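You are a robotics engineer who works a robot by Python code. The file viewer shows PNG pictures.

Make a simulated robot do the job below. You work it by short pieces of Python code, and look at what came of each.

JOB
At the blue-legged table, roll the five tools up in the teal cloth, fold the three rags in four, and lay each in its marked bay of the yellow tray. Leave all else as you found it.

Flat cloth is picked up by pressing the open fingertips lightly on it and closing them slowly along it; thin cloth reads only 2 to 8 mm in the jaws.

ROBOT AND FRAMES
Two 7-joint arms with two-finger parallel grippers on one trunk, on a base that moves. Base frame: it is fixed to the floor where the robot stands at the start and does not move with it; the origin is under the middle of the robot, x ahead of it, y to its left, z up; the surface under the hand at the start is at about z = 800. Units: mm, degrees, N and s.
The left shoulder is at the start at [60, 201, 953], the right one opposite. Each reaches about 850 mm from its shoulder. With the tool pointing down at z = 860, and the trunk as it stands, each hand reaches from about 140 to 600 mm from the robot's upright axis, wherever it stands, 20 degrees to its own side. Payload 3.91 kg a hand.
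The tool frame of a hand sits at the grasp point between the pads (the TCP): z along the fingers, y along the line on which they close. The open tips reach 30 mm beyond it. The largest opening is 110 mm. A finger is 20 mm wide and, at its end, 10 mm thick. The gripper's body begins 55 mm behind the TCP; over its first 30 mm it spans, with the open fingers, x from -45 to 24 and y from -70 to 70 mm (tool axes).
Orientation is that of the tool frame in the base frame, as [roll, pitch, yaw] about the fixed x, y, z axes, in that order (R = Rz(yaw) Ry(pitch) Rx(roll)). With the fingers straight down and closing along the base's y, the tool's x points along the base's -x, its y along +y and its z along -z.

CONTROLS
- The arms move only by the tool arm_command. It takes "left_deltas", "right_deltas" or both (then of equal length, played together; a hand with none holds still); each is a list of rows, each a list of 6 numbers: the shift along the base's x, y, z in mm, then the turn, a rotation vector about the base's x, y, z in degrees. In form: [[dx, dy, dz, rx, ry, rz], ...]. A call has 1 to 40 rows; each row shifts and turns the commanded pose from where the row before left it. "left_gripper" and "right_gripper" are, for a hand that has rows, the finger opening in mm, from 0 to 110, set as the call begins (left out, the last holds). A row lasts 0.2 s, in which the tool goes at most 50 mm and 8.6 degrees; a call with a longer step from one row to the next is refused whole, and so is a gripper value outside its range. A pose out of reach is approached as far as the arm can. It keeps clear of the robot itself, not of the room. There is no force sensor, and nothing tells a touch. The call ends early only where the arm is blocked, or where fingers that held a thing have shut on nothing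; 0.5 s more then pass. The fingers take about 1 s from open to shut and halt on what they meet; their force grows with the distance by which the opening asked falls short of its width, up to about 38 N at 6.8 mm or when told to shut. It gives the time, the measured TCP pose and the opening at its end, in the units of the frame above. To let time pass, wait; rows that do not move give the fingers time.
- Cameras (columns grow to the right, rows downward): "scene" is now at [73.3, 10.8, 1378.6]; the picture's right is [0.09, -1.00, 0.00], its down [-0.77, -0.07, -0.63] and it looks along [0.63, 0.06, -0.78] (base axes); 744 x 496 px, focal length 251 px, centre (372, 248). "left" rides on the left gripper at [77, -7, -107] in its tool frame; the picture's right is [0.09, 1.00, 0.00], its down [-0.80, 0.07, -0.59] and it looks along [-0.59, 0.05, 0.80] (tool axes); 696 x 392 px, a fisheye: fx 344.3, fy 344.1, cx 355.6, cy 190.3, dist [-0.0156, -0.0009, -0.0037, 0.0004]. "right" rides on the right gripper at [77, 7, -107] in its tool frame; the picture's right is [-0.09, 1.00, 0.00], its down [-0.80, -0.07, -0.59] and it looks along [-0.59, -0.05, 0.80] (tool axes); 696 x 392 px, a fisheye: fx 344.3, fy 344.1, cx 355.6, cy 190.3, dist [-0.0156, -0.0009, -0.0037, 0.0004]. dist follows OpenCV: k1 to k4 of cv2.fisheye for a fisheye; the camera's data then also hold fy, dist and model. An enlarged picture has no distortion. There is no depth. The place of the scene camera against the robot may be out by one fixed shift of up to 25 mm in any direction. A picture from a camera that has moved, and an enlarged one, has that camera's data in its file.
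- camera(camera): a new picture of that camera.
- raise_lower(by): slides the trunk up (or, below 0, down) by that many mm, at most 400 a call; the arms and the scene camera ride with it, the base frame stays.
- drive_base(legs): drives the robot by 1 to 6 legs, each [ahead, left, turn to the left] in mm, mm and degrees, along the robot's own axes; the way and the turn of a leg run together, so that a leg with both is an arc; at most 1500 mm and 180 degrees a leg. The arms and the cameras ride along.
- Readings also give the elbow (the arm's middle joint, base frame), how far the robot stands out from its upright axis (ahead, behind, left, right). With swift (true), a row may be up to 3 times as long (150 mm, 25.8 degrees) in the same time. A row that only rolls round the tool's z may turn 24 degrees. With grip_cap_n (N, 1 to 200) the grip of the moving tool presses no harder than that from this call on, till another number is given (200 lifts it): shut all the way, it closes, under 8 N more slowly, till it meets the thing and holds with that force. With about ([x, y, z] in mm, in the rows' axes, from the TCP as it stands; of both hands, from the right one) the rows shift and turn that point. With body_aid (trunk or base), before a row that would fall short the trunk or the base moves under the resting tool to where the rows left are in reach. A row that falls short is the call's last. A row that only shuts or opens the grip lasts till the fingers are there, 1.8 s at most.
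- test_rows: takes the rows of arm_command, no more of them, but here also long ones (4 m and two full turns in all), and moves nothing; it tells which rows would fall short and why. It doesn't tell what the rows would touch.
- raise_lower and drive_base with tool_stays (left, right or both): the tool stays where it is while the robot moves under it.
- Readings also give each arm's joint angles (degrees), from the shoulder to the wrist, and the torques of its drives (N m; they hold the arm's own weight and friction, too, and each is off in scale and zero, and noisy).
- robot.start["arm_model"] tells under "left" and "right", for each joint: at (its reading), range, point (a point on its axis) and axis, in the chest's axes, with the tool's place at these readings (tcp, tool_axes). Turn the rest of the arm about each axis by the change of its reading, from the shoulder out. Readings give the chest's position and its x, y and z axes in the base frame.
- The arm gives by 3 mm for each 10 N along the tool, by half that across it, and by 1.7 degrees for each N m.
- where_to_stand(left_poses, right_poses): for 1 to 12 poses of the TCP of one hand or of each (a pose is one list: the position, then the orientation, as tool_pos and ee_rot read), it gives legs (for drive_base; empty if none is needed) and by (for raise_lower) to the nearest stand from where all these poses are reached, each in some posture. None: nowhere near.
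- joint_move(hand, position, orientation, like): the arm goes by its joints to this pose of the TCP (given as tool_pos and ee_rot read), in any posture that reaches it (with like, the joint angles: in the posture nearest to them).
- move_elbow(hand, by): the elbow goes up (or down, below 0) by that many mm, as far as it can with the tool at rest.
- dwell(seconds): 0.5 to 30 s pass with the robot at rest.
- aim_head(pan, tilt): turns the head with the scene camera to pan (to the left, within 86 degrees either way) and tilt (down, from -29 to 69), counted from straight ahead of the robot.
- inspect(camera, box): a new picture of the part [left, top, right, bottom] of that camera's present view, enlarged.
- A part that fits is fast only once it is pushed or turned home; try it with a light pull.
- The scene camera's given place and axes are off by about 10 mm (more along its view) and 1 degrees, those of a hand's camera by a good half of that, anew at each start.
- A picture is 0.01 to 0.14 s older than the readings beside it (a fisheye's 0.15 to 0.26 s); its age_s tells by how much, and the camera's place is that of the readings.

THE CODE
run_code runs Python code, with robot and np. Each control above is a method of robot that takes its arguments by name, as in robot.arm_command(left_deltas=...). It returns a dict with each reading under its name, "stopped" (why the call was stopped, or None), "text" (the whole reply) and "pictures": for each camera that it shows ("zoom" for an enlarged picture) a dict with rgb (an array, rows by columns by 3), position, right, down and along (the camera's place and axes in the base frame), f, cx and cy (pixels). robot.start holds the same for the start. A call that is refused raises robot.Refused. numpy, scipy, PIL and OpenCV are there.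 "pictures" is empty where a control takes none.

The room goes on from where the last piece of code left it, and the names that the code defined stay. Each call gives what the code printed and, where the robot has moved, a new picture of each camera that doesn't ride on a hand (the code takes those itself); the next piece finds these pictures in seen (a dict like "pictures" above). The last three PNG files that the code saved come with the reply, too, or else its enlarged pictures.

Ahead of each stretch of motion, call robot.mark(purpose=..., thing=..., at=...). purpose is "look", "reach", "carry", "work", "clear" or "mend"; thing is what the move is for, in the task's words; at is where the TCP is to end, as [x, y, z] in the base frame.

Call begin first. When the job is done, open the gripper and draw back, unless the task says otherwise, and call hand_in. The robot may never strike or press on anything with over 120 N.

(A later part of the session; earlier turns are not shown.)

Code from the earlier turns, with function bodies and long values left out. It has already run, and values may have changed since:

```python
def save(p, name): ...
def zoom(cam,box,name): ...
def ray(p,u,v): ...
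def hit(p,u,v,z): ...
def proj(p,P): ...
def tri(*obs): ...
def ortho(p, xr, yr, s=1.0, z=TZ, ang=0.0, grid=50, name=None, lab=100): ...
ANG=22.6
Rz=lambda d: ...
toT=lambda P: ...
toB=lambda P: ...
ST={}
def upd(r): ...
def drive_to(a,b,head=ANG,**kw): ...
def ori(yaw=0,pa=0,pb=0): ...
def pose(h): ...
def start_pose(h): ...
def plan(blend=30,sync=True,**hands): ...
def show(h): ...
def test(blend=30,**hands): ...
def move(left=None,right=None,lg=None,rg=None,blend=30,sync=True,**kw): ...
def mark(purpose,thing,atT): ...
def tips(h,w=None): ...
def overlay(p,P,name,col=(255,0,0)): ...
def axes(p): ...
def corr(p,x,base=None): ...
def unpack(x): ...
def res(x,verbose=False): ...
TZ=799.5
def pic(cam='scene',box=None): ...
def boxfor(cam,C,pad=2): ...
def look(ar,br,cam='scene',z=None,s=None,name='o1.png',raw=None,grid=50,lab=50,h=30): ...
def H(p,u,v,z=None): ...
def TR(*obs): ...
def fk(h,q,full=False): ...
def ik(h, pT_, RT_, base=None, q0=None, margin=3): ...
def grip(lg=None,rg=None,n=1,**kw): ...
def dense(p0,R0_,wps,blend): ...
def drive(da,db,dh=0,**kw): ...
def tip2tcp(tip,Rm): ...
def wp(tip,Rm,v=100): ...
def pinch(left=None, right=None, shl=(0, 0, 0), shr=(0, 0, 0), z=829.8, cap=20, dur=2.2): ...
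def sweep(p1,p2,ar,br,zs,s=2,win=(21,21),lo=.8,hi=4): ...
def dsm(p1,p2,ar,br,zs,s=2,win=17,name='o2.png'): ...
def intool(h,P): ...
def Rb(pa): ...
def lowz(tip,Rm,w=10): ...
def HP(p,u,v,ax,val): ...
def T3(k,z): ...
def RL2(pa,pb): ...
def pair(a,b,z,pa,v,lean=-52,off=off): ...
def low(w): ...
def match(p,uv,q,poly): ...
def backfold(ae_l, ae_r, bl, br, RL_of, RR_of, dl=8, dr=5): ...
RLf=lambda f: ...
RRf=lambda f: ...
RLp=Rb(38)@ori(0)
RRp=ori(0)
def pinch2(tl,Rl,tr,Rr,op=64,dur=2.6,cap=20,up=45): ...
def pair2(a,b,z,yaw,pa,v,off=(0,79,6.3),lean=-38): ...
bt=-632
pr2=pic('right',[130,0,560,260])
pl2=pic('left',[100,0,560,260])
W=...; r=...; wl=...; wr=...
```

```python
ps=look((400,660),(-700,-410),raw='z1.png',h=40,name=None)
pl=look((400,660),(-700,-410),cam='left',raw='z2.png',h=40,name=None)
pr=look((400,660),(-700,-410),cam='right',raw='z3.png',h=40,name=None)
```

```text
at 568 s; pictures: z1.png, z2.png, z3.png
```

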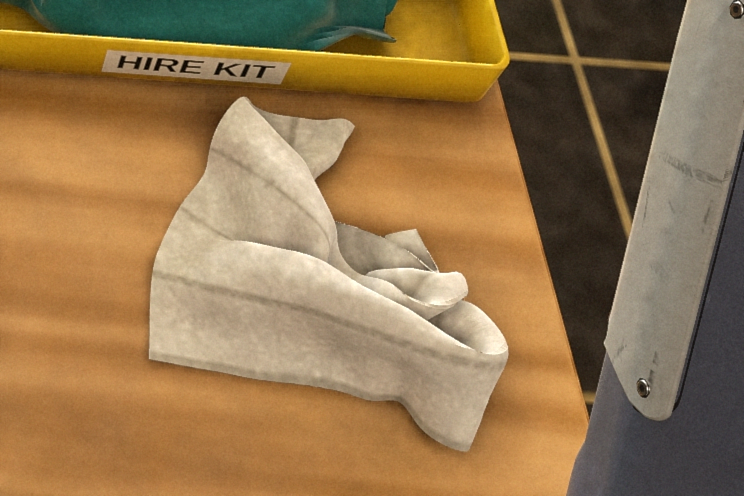

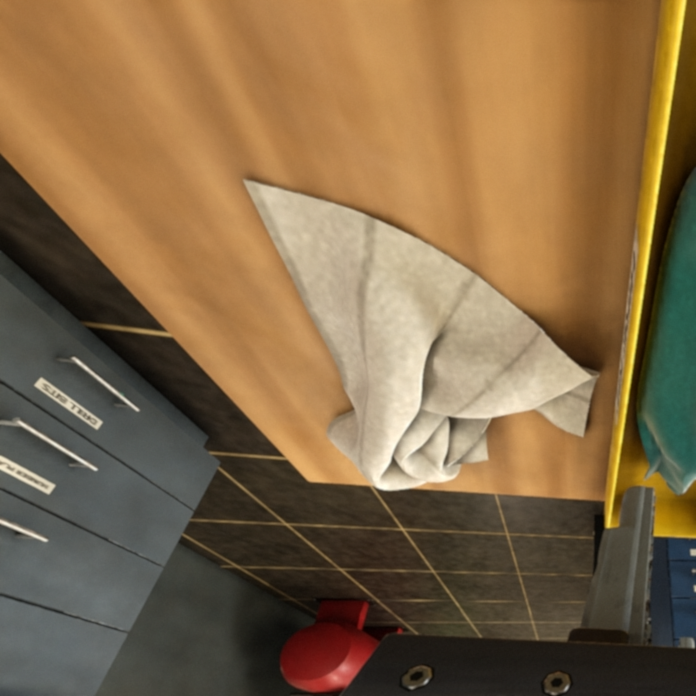

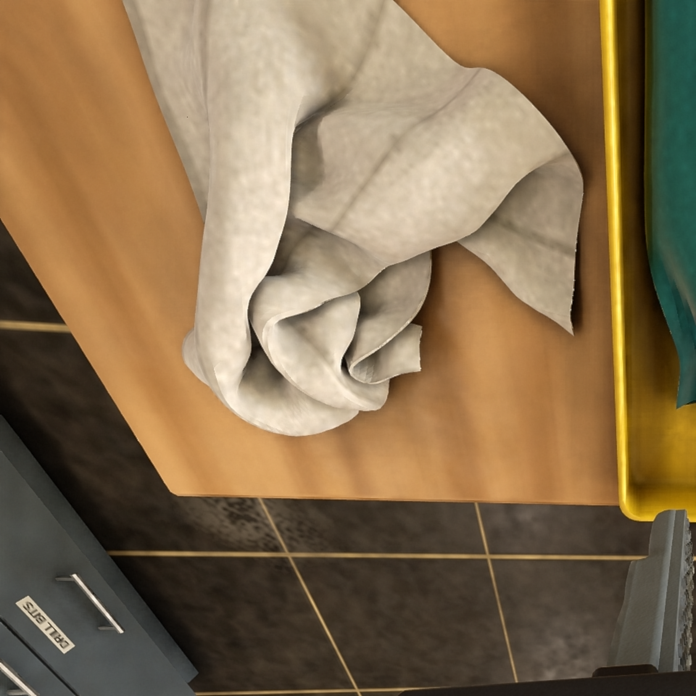

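```python
print('C1',TR((ps,149,358),(pl,244,180)))
print('C2',TR((ps,354,126),(pl,584,437),(pr,573,335)))
print('peak',TR((ps,244,97),(pl,598,373),(pr,583,182)))
print('C3',TR((ps,415,229),(pl,487,460),(pr,420,372)))
ortho(ps,(400,660),(-700,-410),3,z=TZ,ang=ANG,name='o1.png',grid=20,lab=40)
C=TR((ps,354,126),(pl,584,437),(pr,573,335))[0]
bx=lambda cam: boxfor(cam,np.array([C+[25,80,0],C+[-60,80,0],C+[25,-20,30],C+[-60,-20,30]]))
p1=pic('right',bx('right')); save(p1,'z1.png'); p2=pic('scene',bx('scene')); save(p2,'z2.png')
```

```text
C1 (array([ 448.1, -439.5,  803.4]), [0.2, 0.2])
C2 (array([ 609.4, -583.2,  805.9]), [0.5, 0.6, 0.9])
peak (array([ 619.9, -513.9,  809.6]), [3.9, 1.7, 3.6])
C3 (array([ 530.9, -602.1,  826.2]), [1.2, 0.6, 1.7])
at 568 s; pictures: o1.png, z1.png, z2.png
```

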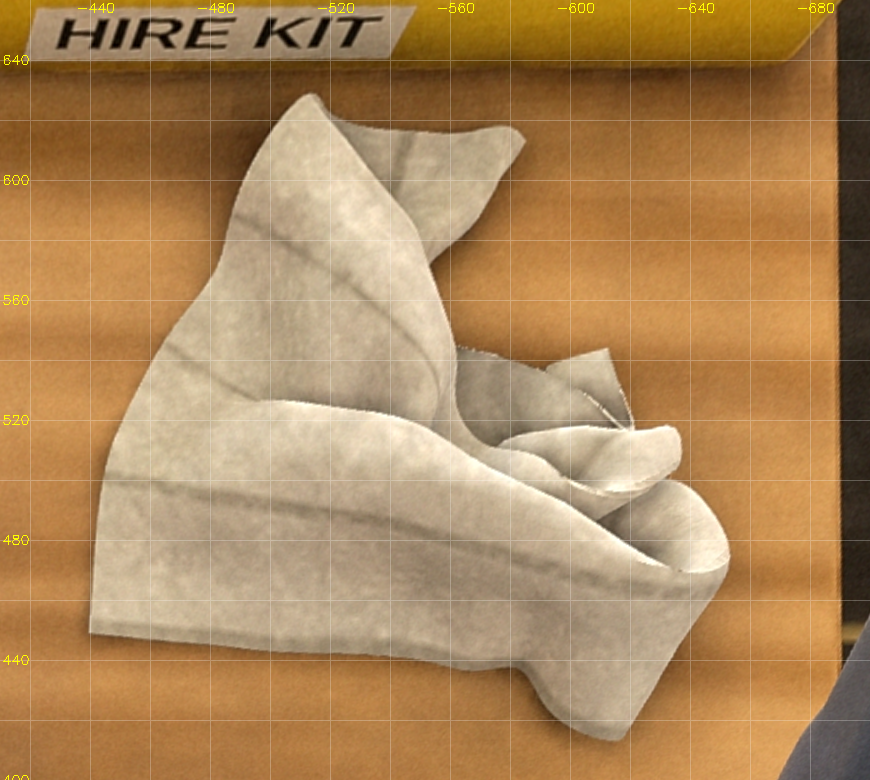

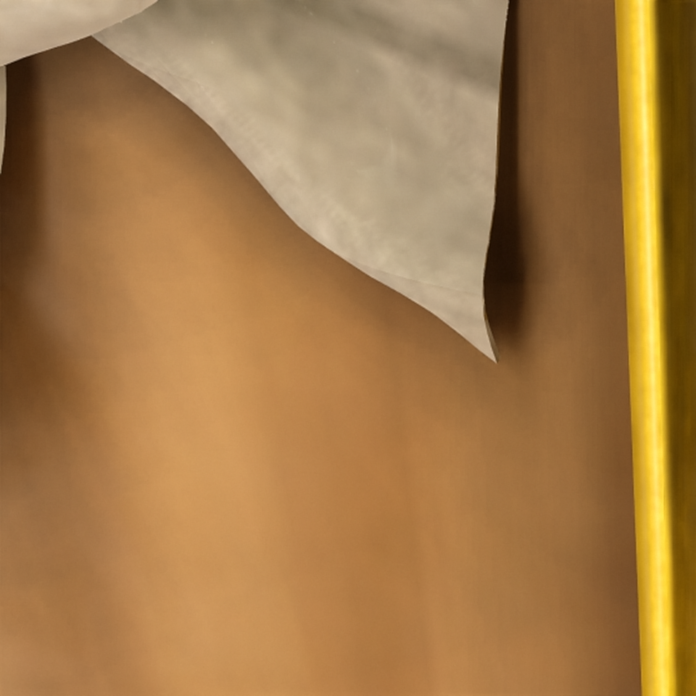

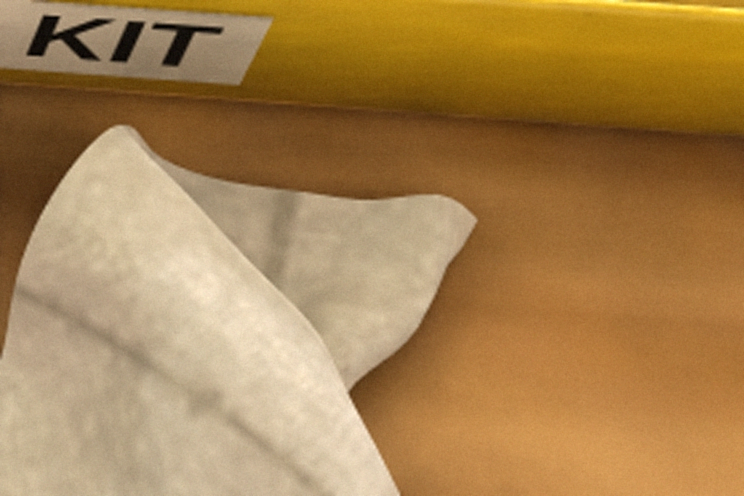

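```python
ortho(pr,(540,650),(-620,-490),7,z=805,ang=ANG,name='o1.png',grid=10,lab=20)
ortho(pl,(420,530),(-520,-400),7,z=802,ang=ANG,name='o2.png',grid=10,lab=20)
print('bulge',match(p2,(440,195),p1,[(497,362),(486,300),(490,230),(505,50)]))
```

```text
bulge (array([ 609.6, -573.3,  814.1]), 0.1, array([486., 294.]))
at 568 s; pictures: o1.png, o2.png
```

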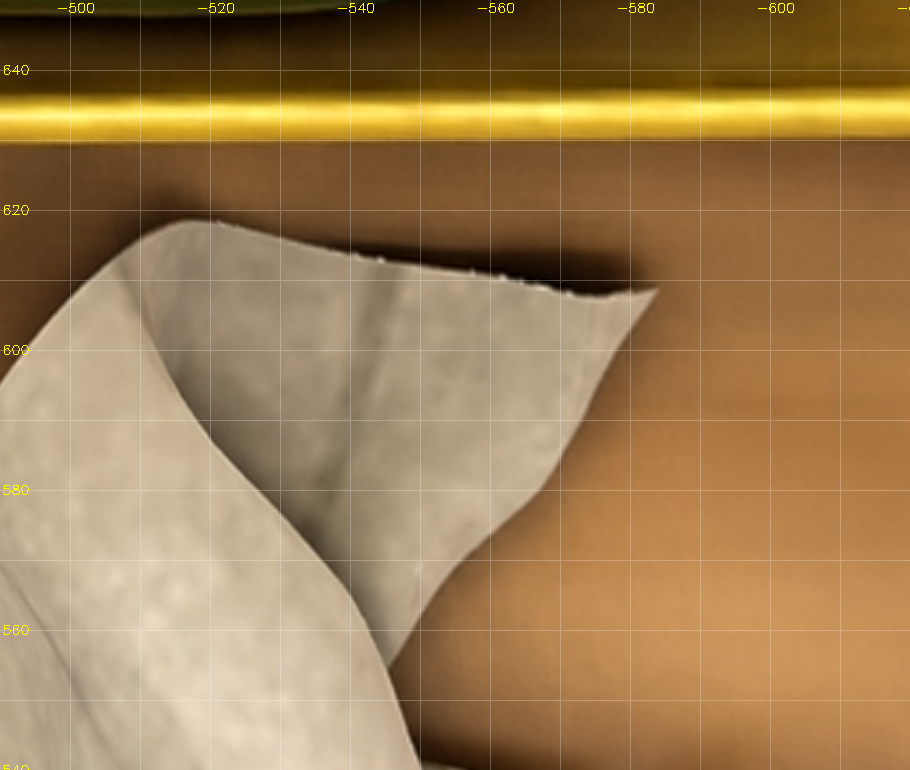

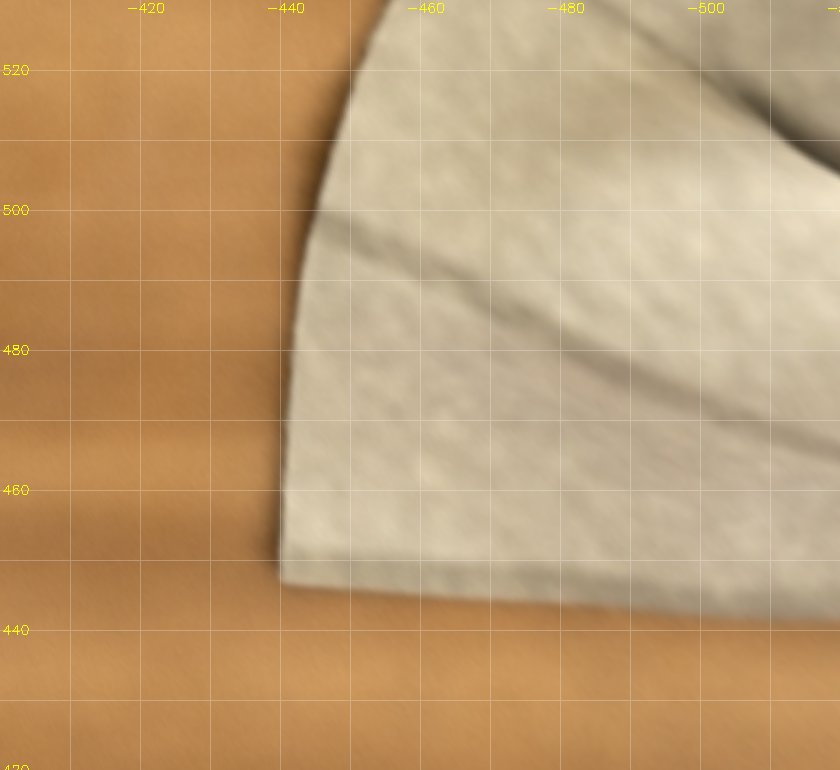

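```python
u1=np.array([.68,-.73]); u2=np.array([-.5,.87])
c1=np.array([447,-440])+18*u1; c2=np.array([609,-584])+18*u2; print(c1,c2)
R1=ori(43); R2=ori(30)
wl=[wp([520,-440,930],ori(-10,0,-10),200),wp([*c1,850],R1,170)]; wr=[wp([630,-590,930],ori(-15),200),wp([*c2,865],R2,170)]
wl2=[wp([*c1,799],R1),wp([*c1,900],R1),wp([520,-280,1050],ori(0)),wp([600,-10,1140],ori(-44))]; wr2=[wp([*c2,799],R2),wp([*(c2+[-10,0]),900],R2),wp([590,-470,1050],ori(34)),wp([600,-225,1140],ori(38))]
test(left=wl+wl2,right=wr+wr2,blend=30)
```

```text
[ 459.24 -453.14] [ 600.   -568.34]
51 rows: every row is in reach
at 568 s; pictures: scene
```

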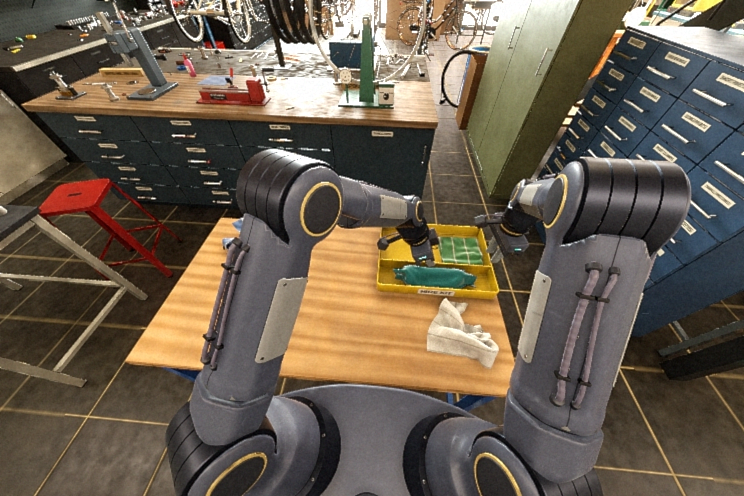

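```python
mark('reach','white rag: two neighbouring corners',[*c2,829])
r=move(left=wl,right=wr,lg=44,rg=44,blend=40)
if not r['bad']:
    pinch(left=tuple(c1),right=tuple(c2),z=828.8,cap=20,dur=2.2)
save(pic('left',[230,20,500,230]),'z1.png'); save(pic('right',[230,20,500,230]),'z2.png')
```

```text
left T [ 459.6 -454.3  881.2] z [ 0.01  0.   -1.  ] y [-0.68  0.73 -0.  ] w 44.3 q [-82, 81, -44, 93, 51, 46, 60]
right T [ 597.4 -569.2  896.2] z [-0.  0. -1.] y [-0.5   0.86  0.  ] w 44.0 q [0, 44, -15, 101, -17, 33, -26]
left T [ 459.5 -453.7  831.5] z [ 0.01 -0.   -1.  ] y [-0.68  0.74 -0.01] w 44.3 q [-79, 86, -40, 91, 55, 41, 58]
right T [ 597.5 -568.9  832. ] z [-0.  0. -1.] y [-0.5   0.87  0.01] w 43.7 q [3, 54, -15, 99, -18, 26, -26]
w 2.7 10.0
t 579.7 w 2.7 2.2
at 580 s; pictures: scene, z1.png, z2.png
```

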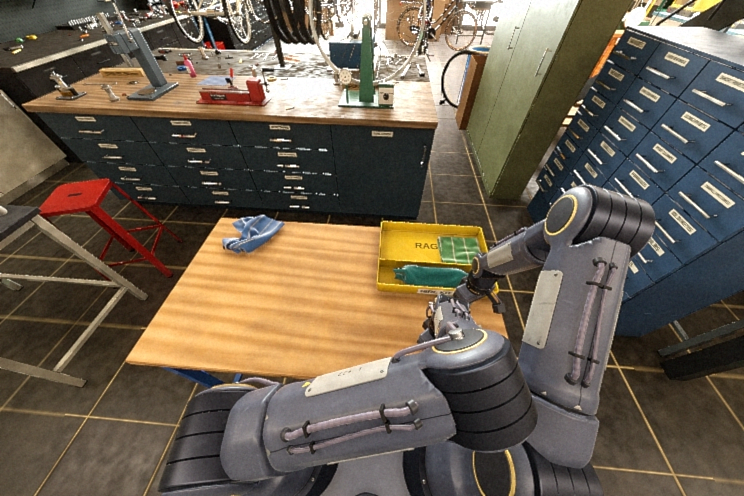

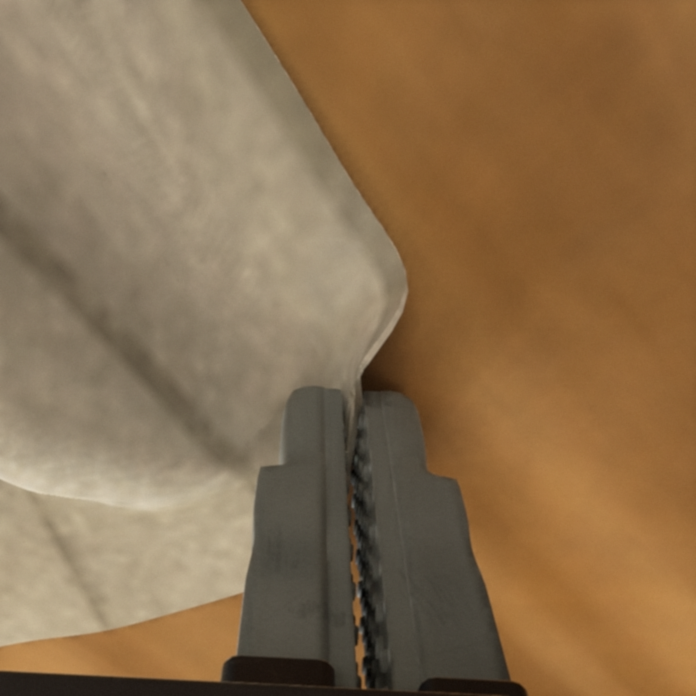

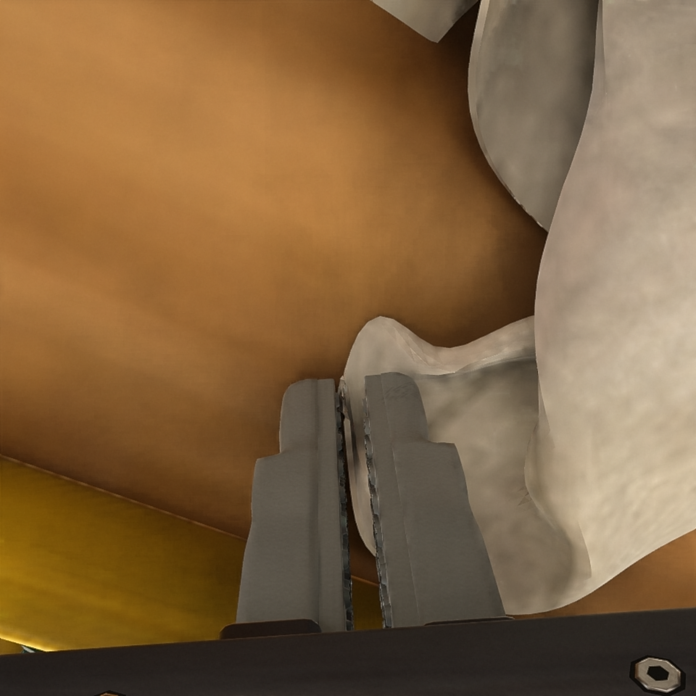

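```python
wl=[wp([*c1,900],R1,110),wp([510,-290,1060],ori(0),170),wp([600,-15,1140],ori(-44),170)]
wr=[wp([*(c2+[-12,0]),900],R2,110),wp([580,-470,1060],ori(34),170),wp([600,-230,1140],ori(38),170)]
mark('work','white rag: spread it',wr[-1][0])
r=move(left=wl,right=wr,blend=50)
ps=pic('scene',boxfor('scene',np.array([[600,60,1160],[600,-310,1160],[600,60,820],[600,-310,820]]))); save(ps,'z1.png')
pr=pic('right'); save(pr,'z2.png'); pl=pic('left'); save(pl,'z3.png')
```

```text
left T [ 601.   -15.9 1170.8] z [-0.  0. -1.] y [0.7  0.71 0.  ] w 2.7 q [-41, 26, -56, 85, 2, 75, -57]
right T [ 598.5 -231.7 1170.3] z [ 0. -0. -1.] y [-0.61  0.79 -0.  ] w 2.4 q [-42, 43, -5, 68, -13, 82, 4]
at 586 s; pictures: scene, z1.png, z2.png, z3.png
```

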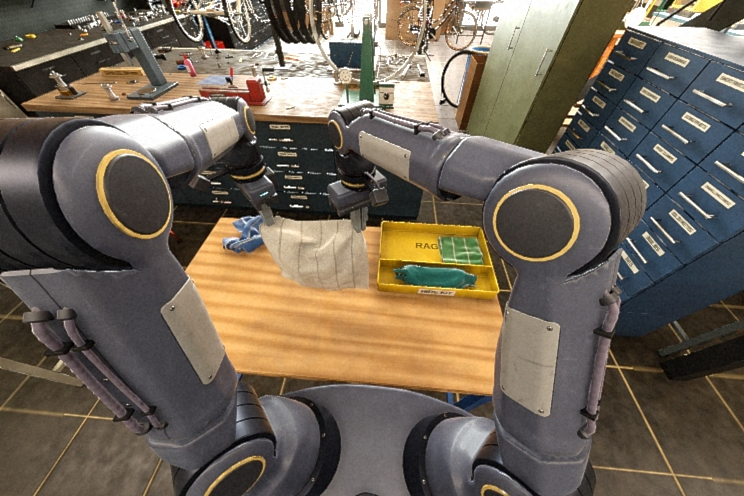

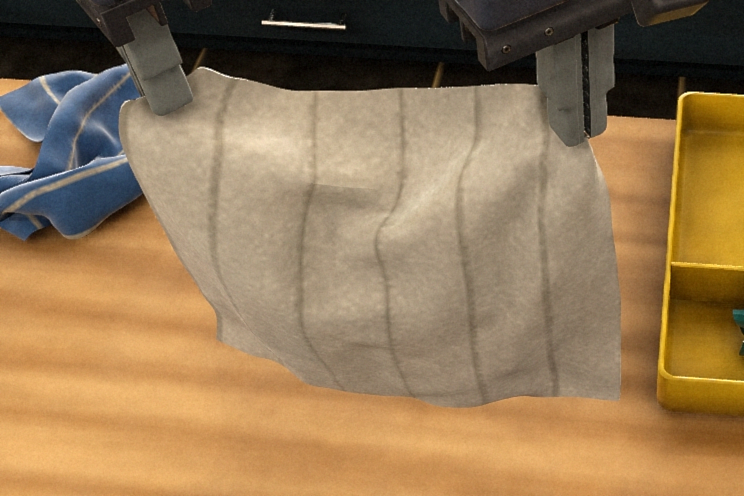

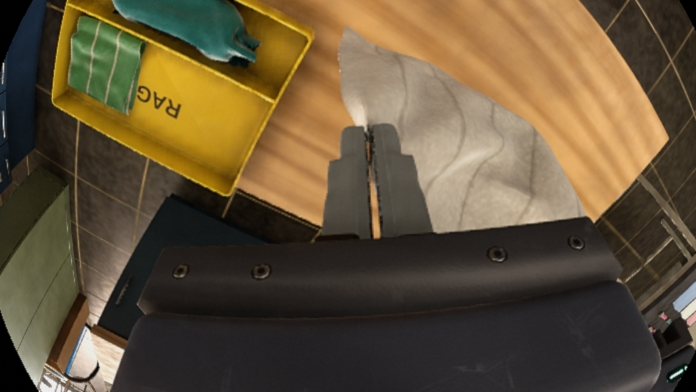

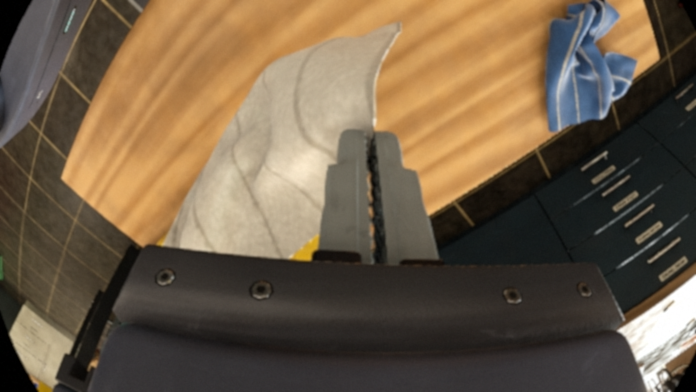

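```python
print('BL',TR((ps,218,340),(pl,401,23)),'BR',TR((ps,620,400),(pr,345,27)))
top=[(190,75),(203,68),(235,78),(290,91),(316,91),(402,88),(478,85),(537,85)]
print(np.array([HP(ps,u,v,0,612.) for u,v in top]).round())
p1=pic('scene',[255,195,375,245]); save(p1,'z1.png')
```

```text
BL (array([614.4,  30.1, 887.7]), [2.1, 2.1]) BR (array([ 599.3, -252.3,  871.6]), [0.1, 0.1])
[[ 612.  -26. 1147.]
 [ 612.  -34. 1152.]
 [ 612.  -50. 1147.]
 [ 612.  -77. 1140.]
 [ 612.  -91. 1141.]
 [ 612. -138. 1147.]
 [ 612. -178. 1153.]
 [ 612. -209. 1156.]]
at 587 s; pictures: z1.png
```

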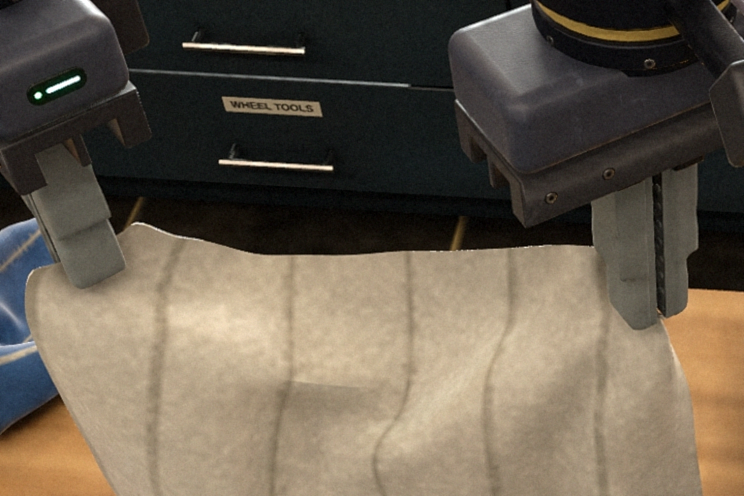

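```python
RLw=ori(-44); RRw=ori(38)
path=[(712,1092,160),(700,1066,120),(615,1036,140),(535,992,140),(492,938,110)]
wl=[wp([a,2,z],RLw,v) for a,z,v in path]; wr=[wp([a,-229,z],RRw,v) for a,z,v in path]
test(left=wl+[wp([640,2,808],RLw)],right=wr+[wp([640,-229,808],RRw)],blend=30)
mark('work','white rag: lay its lower half on the table',wr[-1][0])
r=move(left=wl,right=wr,blend=30)
p=look((440,740),(-290,70),raw='z1.png',h=160,grid=20,lab=40)
save(pic('right'),'z2.png')
```

```text
25 rows: every row is in reach
left T [4.917e+02 8.000e-01 9.691e+02] z [ 0.  0. -1.] y [0.7  0.71 0.  ] w 2.7 q [-28, 30, -52, 122, 7, 32, -69]
right T [ 490.  -230.5  969.6] z [ 0. -0. -1.] y [-0.61  0.79 -0.  ] w 2.4 q [-47, 49, -7, 104, -15, 41, 16]
at 590 s; pictures: scene, z1.png, o1.png, z2.png
```

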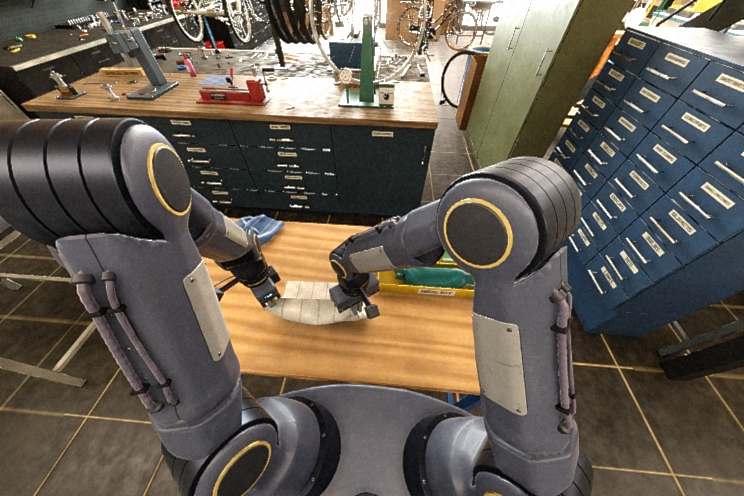

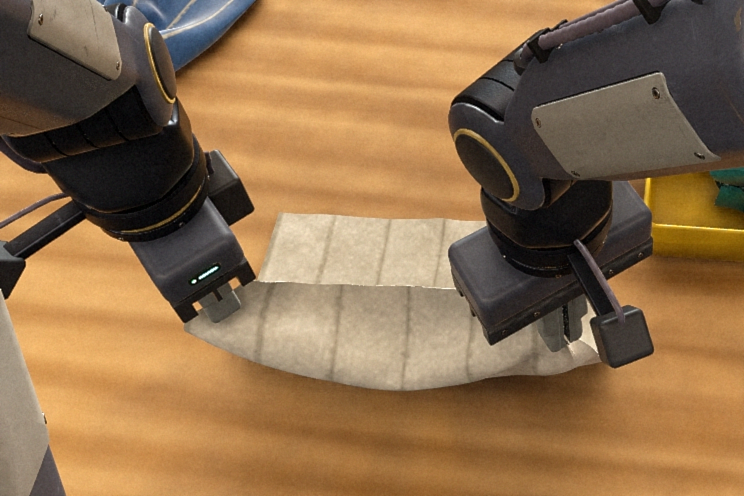

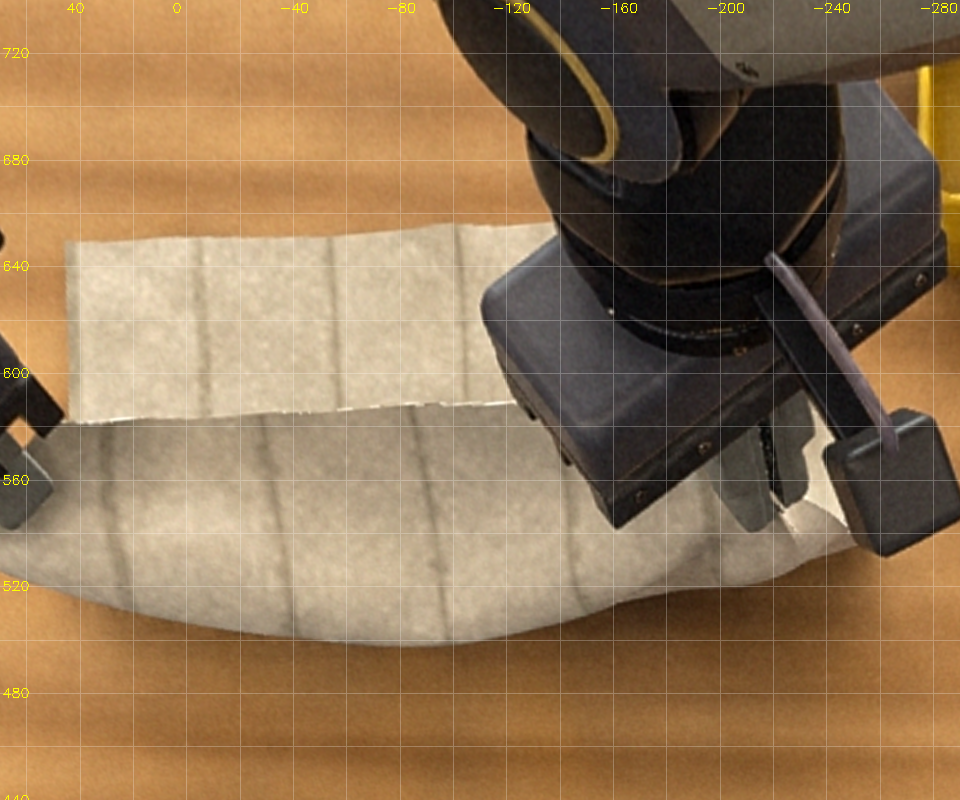

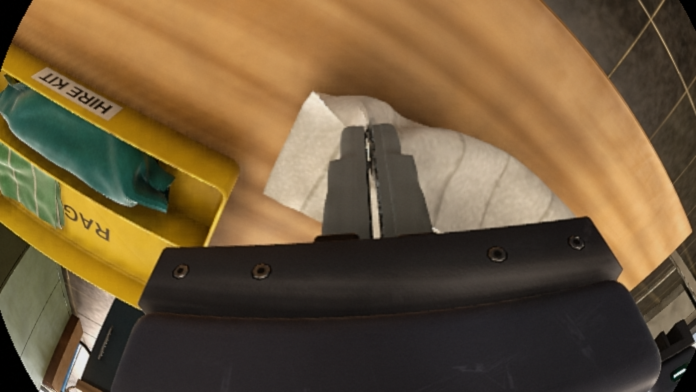

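```python
pr=pic('right'); print(H(pr,263,192,801))
def fwdfold(afl,afr,bl,br,Rl,Rr,hs=((100,10,110),(60,10,110),(25,7,90),(7,7,60))):
    return [wp([afl+g-h,bl,800+h],Rl,v) for h,g,v in hs],[wp([afr+g-h,br,800+h],Rr,v) for h,g,v in hs]
wl,wr=fwdfold(621,631,13,-219,RLw,RRw)
mark('work','white rag: first fold',wr[-1][0])
r=move(left=wl[:2],right=wr[:2],blend=20)
p=look((470,700),(-290,70),raw='z1.png',h=60,grid=20,lab=40)
save(pic('left'),'z2.png')
```

```text
[ 655.4 -246.6  801. ]
left T [571.2  12.  890.9] z [ 0.  0. -1.] y [0.7  0.71 0.  ] w 2.7 q [-11, 47, -38, 106, 16, 29, -74]
right T [ 579.  -220.5  891.2] z [ 0. -0. -1.] y [-0.62  0.79 -0.  ] w 2.4 q [-38, 66, -7, 86, -16, 41, 9]
at 592 s; pictures: scene, z1.png, o1.png, z2.png
```

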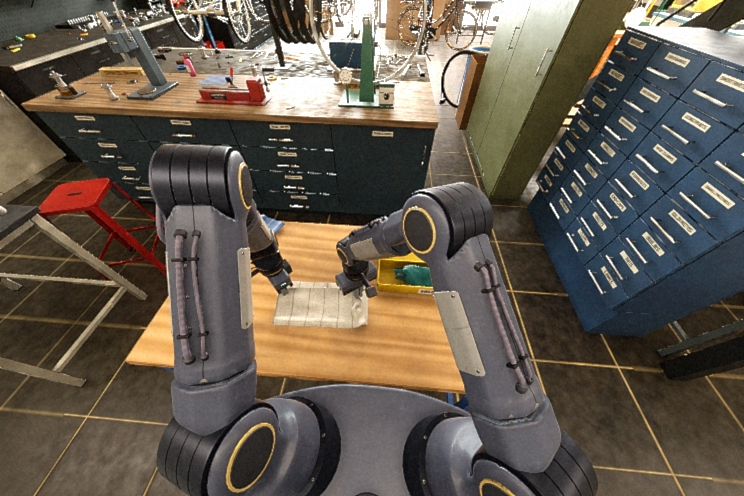

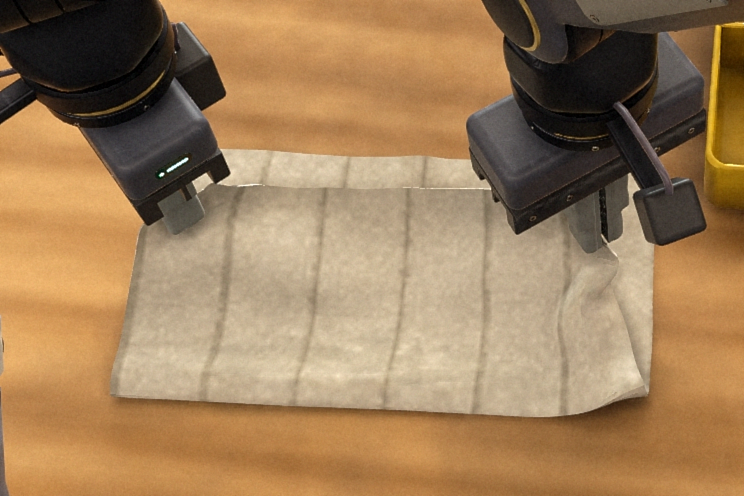

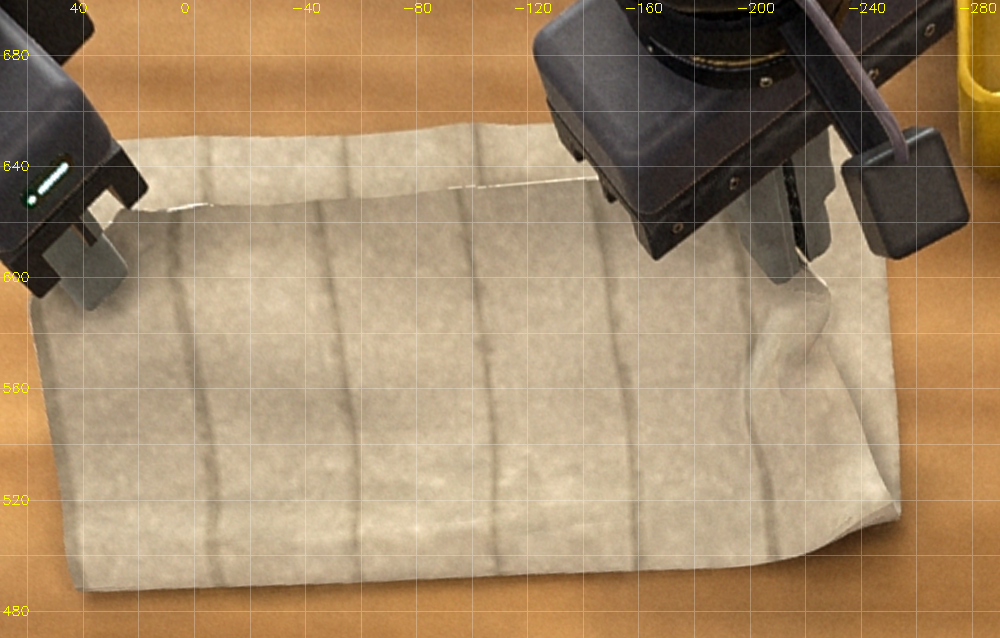

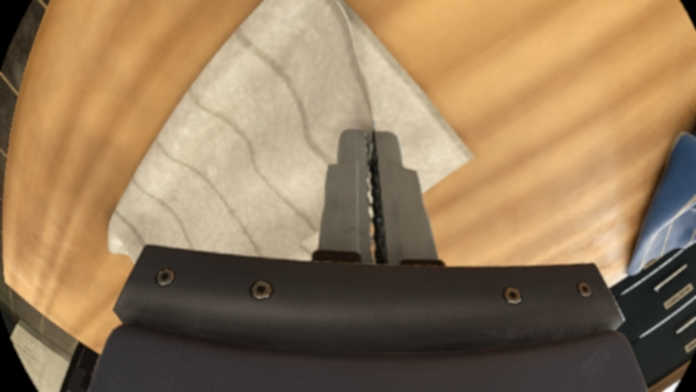

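```python
wl=[wp([603,13,856],RLw,70),wp([618,13,830],RLw,60)]; wr=[wp([612,-220,856],RRw,70),wp([627,-220,830],RRw,60)]
r=move(left=wl,right=wr,blend=12)
p=look((470,700),(-290,70),raw='z1.png',h=60,grid=20,lab=40)
save(pic('right',[130,0,560,260]),'z2.png')
```

```text
left T [618.7  11.9 861.4] z [ 0.  0. -1.] y [0.7  0.71 0.  ] w 2.7 q [-8, 55, -36, 94, 17, 32, -72]
right T [ 625.  -221.4  861.1] z [ 0. -0. -1.] y [-0.62  0.79 -0.  ] w 2.4 q [-33, 73, -7, 75, -16, 44, 5]
at 594 s; pictures: scene, z1.png, o1.png, z2.png
```

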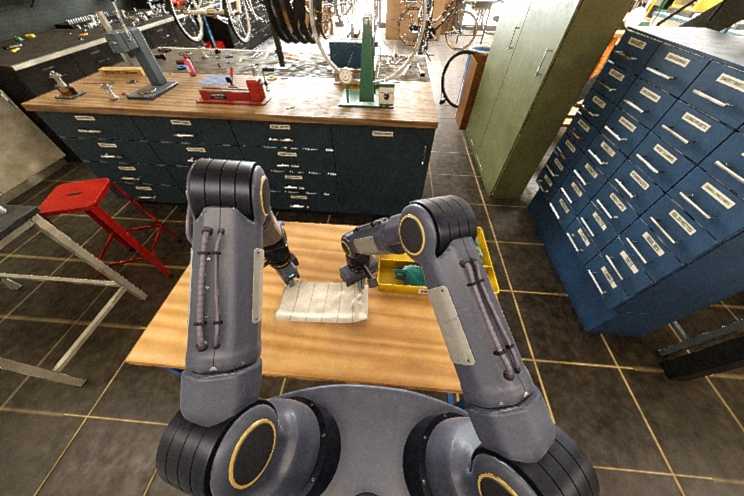

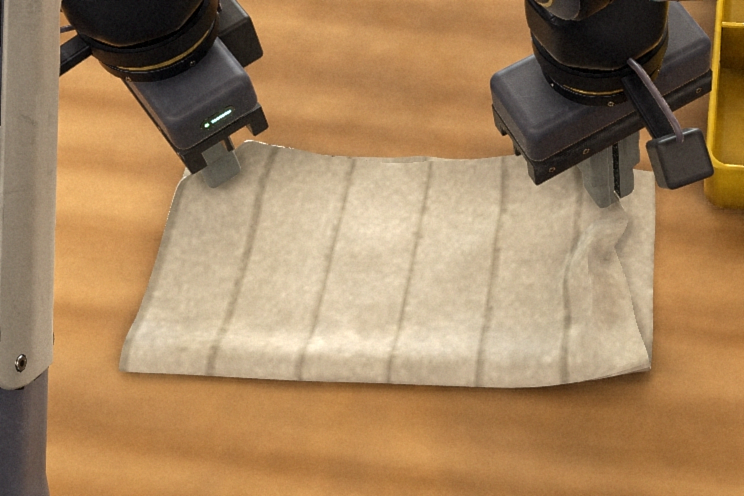

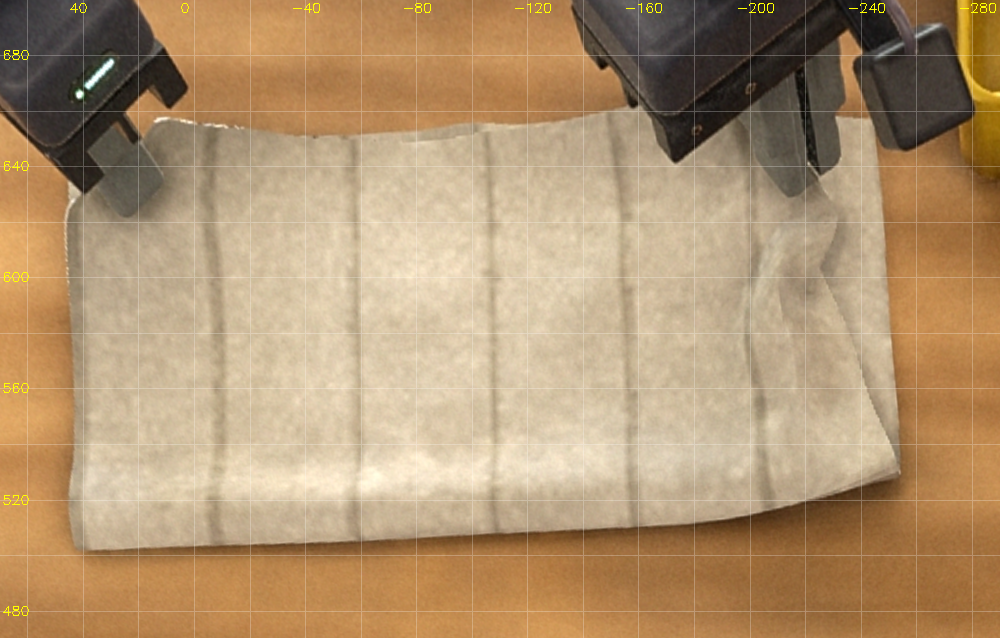

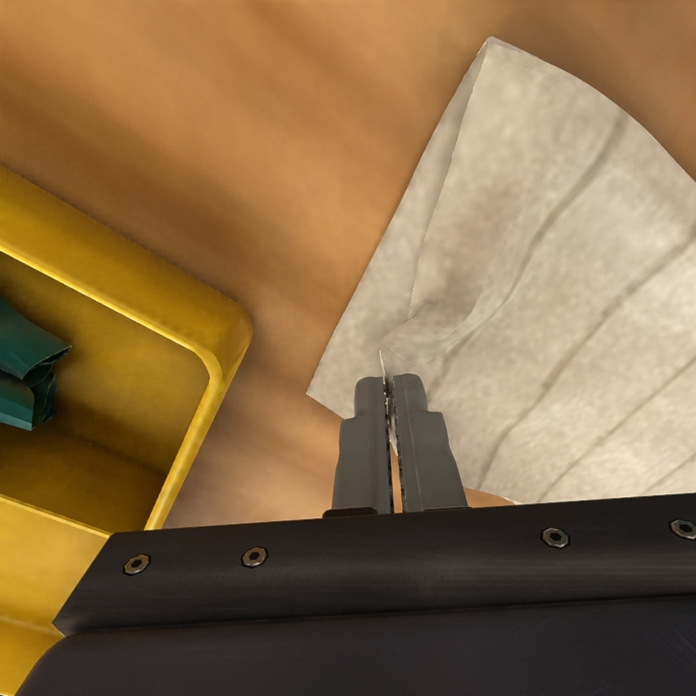

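```python
r=move(left=[wp([621,14,810],RLw,50)],right=[wp([630,-224,810],RRw,50)])
mark('clear','white rag',[630,-130,935])
r=move(left=[wp([627,20,811],RLw,20)],right=[wp([635,-232,811],RRw,20)],lg=30,rg=30)
wl=[wp([631,24,850],RLw,110),wp([540,10,905],Rb(20)@ori(-25),170)]; wr=[wp([638,-235,850],RRw,110),wp([630,-125,910],ori(2),170)]
r=move(left=wl,right=wr,blend=25)
p=look((470,700),(-290,70),cam='right',raw='z1.png',h=20,grid=20,lab=40)
save(pic('left'),'z2.png')
```

```text
left T [622.   12.9 841. ] z [ 0.  0. -1.] y [0.7  0.71 0.  ] w 2.7 q [-6, 58, -35, 93, 19, 31, -73]
right T [ 628.  -225.4  841.2] z [ 0. -0. -1.] y [-0.62  0.79 -0.  ] w 2.4 q [-32, 75, -7, 74, -16, 42, 4]
left T [627.6  19.1 841.9] z [ 0.  0. -1.] y [0.7  0.71 0.  ] w 29.7 q [-6, 59, -35, 91, 19, 32, -73]
right T [ 633.4 -233.1  842.1] z [ 0. -0. -1.] y [-0.62  0.79 -0.  ] w 30.2 q [-31, 75, -7, 74, -17, 42, 3]
left T [530.1   9.1 934. ] z [ 0.34 -0.   -0.94] y [0.4  0.9  0.15] w 29.7 q [-1, 28, -25, 128, 26, 1, -73]
right T [ 628.3 -126.7  941.2] z [ 0. -0. -1.] y [-0.03  1.   -0.  ] w 30.2 q [-45, 75, -12, 57, -4, 61, 41]
at 598 s; pictures: scene, z1.png, o1.png, z2.png
```

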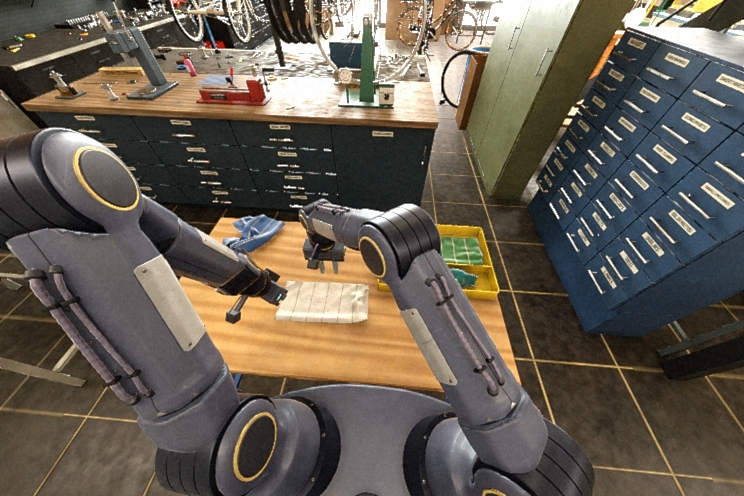

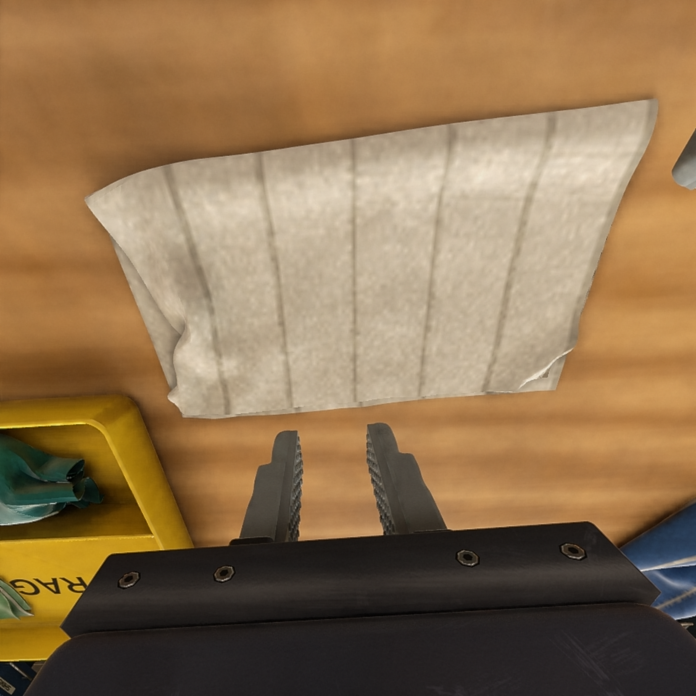

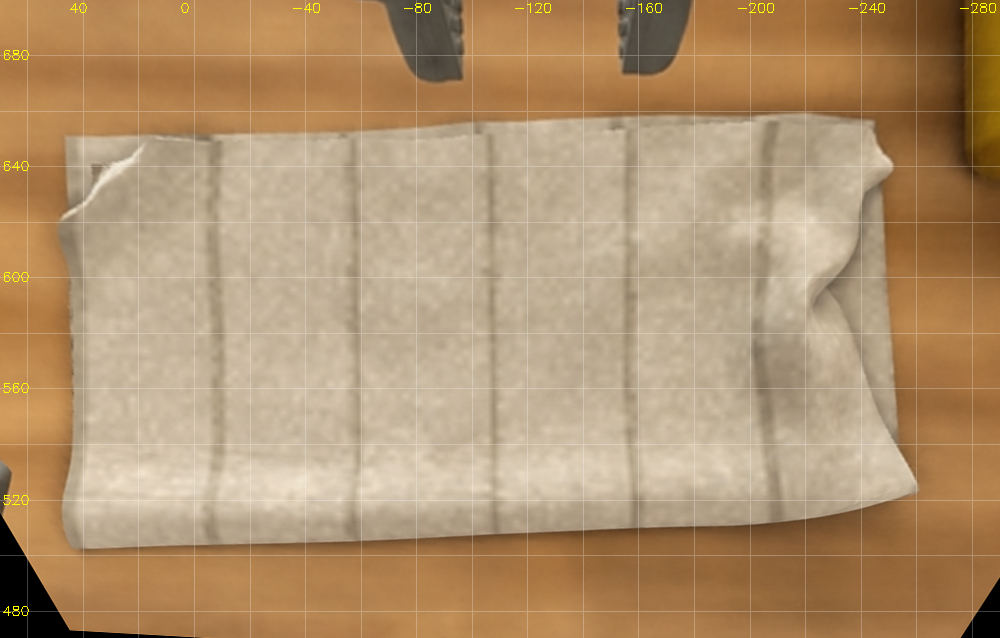

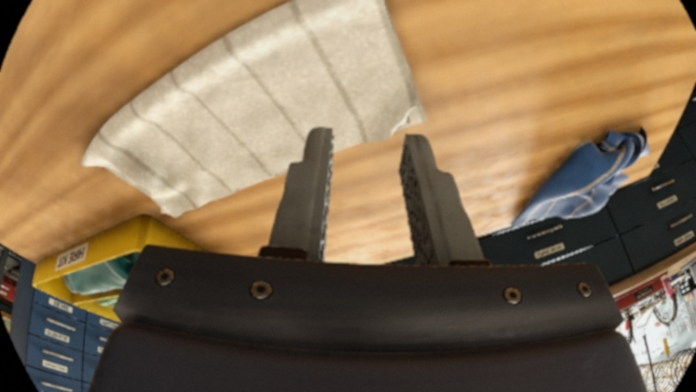

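```python
mark('reach','white rag: centre line of the strip',[632,-102,830])
r=pinch2([547,-104.5,806.8],Rz(1.5)@RLp,[632,-102.3,800.5],Rz(1.5)@RRp)
save(pic('right',[130,0,580,260]),'z1.png'); save(pic('left',[130,0,580,260]),'z2.png')
```

```text
left T [ 528.8 -106.4  832.2] z [ 0.61  0.01 -0.79] y [-0.02  1.    0.  ] w 63.7 q [22, 63, 12, 134, 15, -61, -40]
right T [ 630.4 -103.9  832.7] z [-0.  0. -1.] y [-0.03  1.    0.  ] w 64.5 q [-42, 90, -12, 47, -4, 56, 42]
w 3.8 4.9
t 609.1 w 3.5 4.6
at 609 s; pictures: scene, z1.png, z2.png
```

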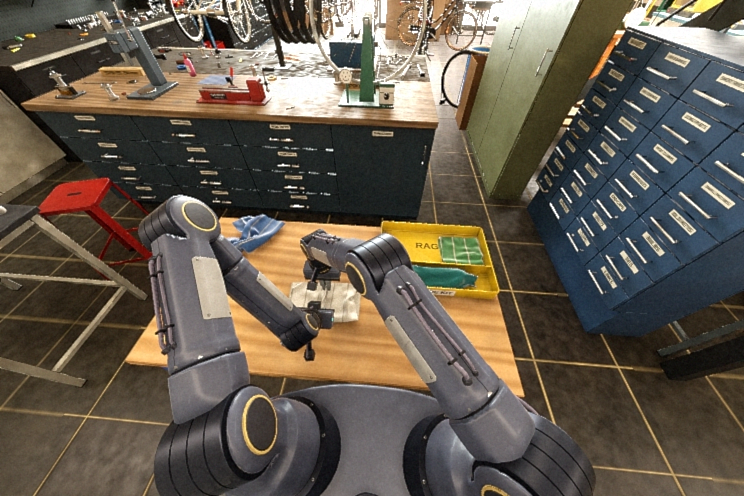

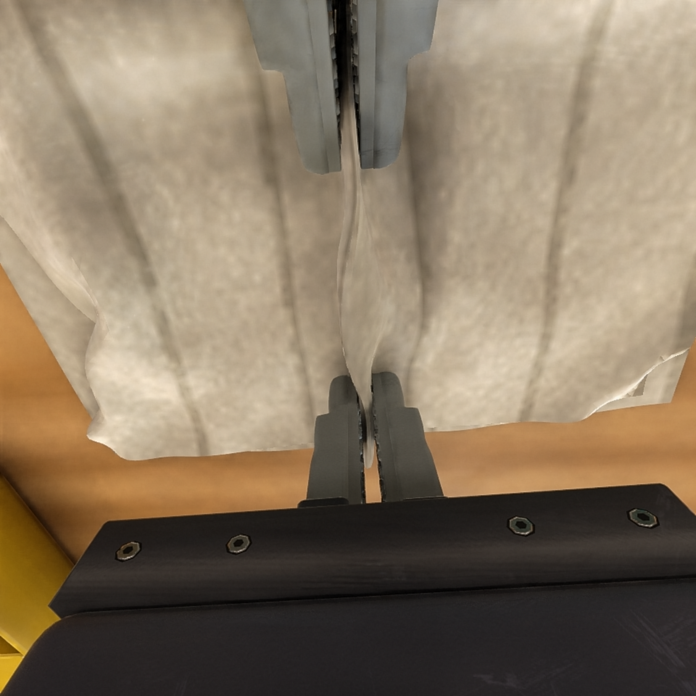

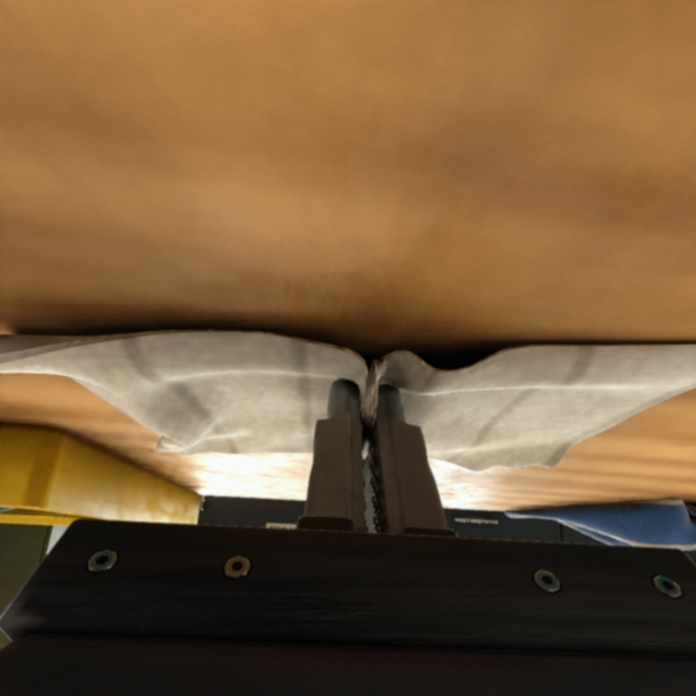

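```python
o=(0,85,6.3); bt=-522
W=[pair2(632,-104,870,91,0,80,o),pair2(640,-125,965,85,0,120,o),pair2(720,-330,1000,35,12,190,o),pair2(880,-460,995,0,48,190,o),pair2(972,-478,985,0,65,130,o),pair2(972,-478,934,0,65,90,o),
   pair2(915,-510,918,0,62,100,o),pair2(890,bt,902,0,55,90,o),pair2(848,bt,866,0,36,80,o),pair2(822,bt,843,0,27,70,o),pair2(808,bt,833,0,24,60,o)]
wl=[w[0] for w in W]; wr=[w[1] for w in W]
test(left=wl,right=wr,blend=25)
mark('work','white rag: second fold',wr[1][0])
r=move(left=wl[:2],right=wr[:2],blend=25)
save(pic('left',[130,0,580,260]),'z3.png')
mark('carry','white rag',wr[-1][0])
if not r['bad'] and min(ST['left_grip_width'],ST['right_grip_width'])>3:
    r=move(left=wl[2:6],right=wr[2:6],blend=25)
pr2=pic('right',[130,0,560,260]); save(pr2,'z2.png'); pl2=pic('left',[100,0,560,260]); save(pl2,'z1.png')
```

```text
39 rows: every row is in reach
left T [ 537.9 -116.5  995.9] z [ 0.61 -0.05 -0.79] y [0.09 1.   0.  ] w 3.5 q [10, 23, 16, 141, 46, -30, -58]
right T [ 638.2 -125.7  996.1] z [-0.  0. -1.] y [0.09 1.   0.  ] w 4.6 q [-45, 72, -13, 53, -3, 69, 46]
left T [ 945.7 -375.5  947.6] z [ 0.71 -0.62 -0.33] y [ 0.42 -0.    0.91] w 3.2 q [0, 98, 54, 25, -14, 14, -143]
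right T [ 942.6 -479.9  947.5] z [ 0.9   0.   -0.43] y [ 0.43 -0.    0.9 ] w 4.3 q [-7, 74, -18, 57, 9, -15, 80]
at 617 s; pictures: scene, z3.png, z2.png, z1.png
```

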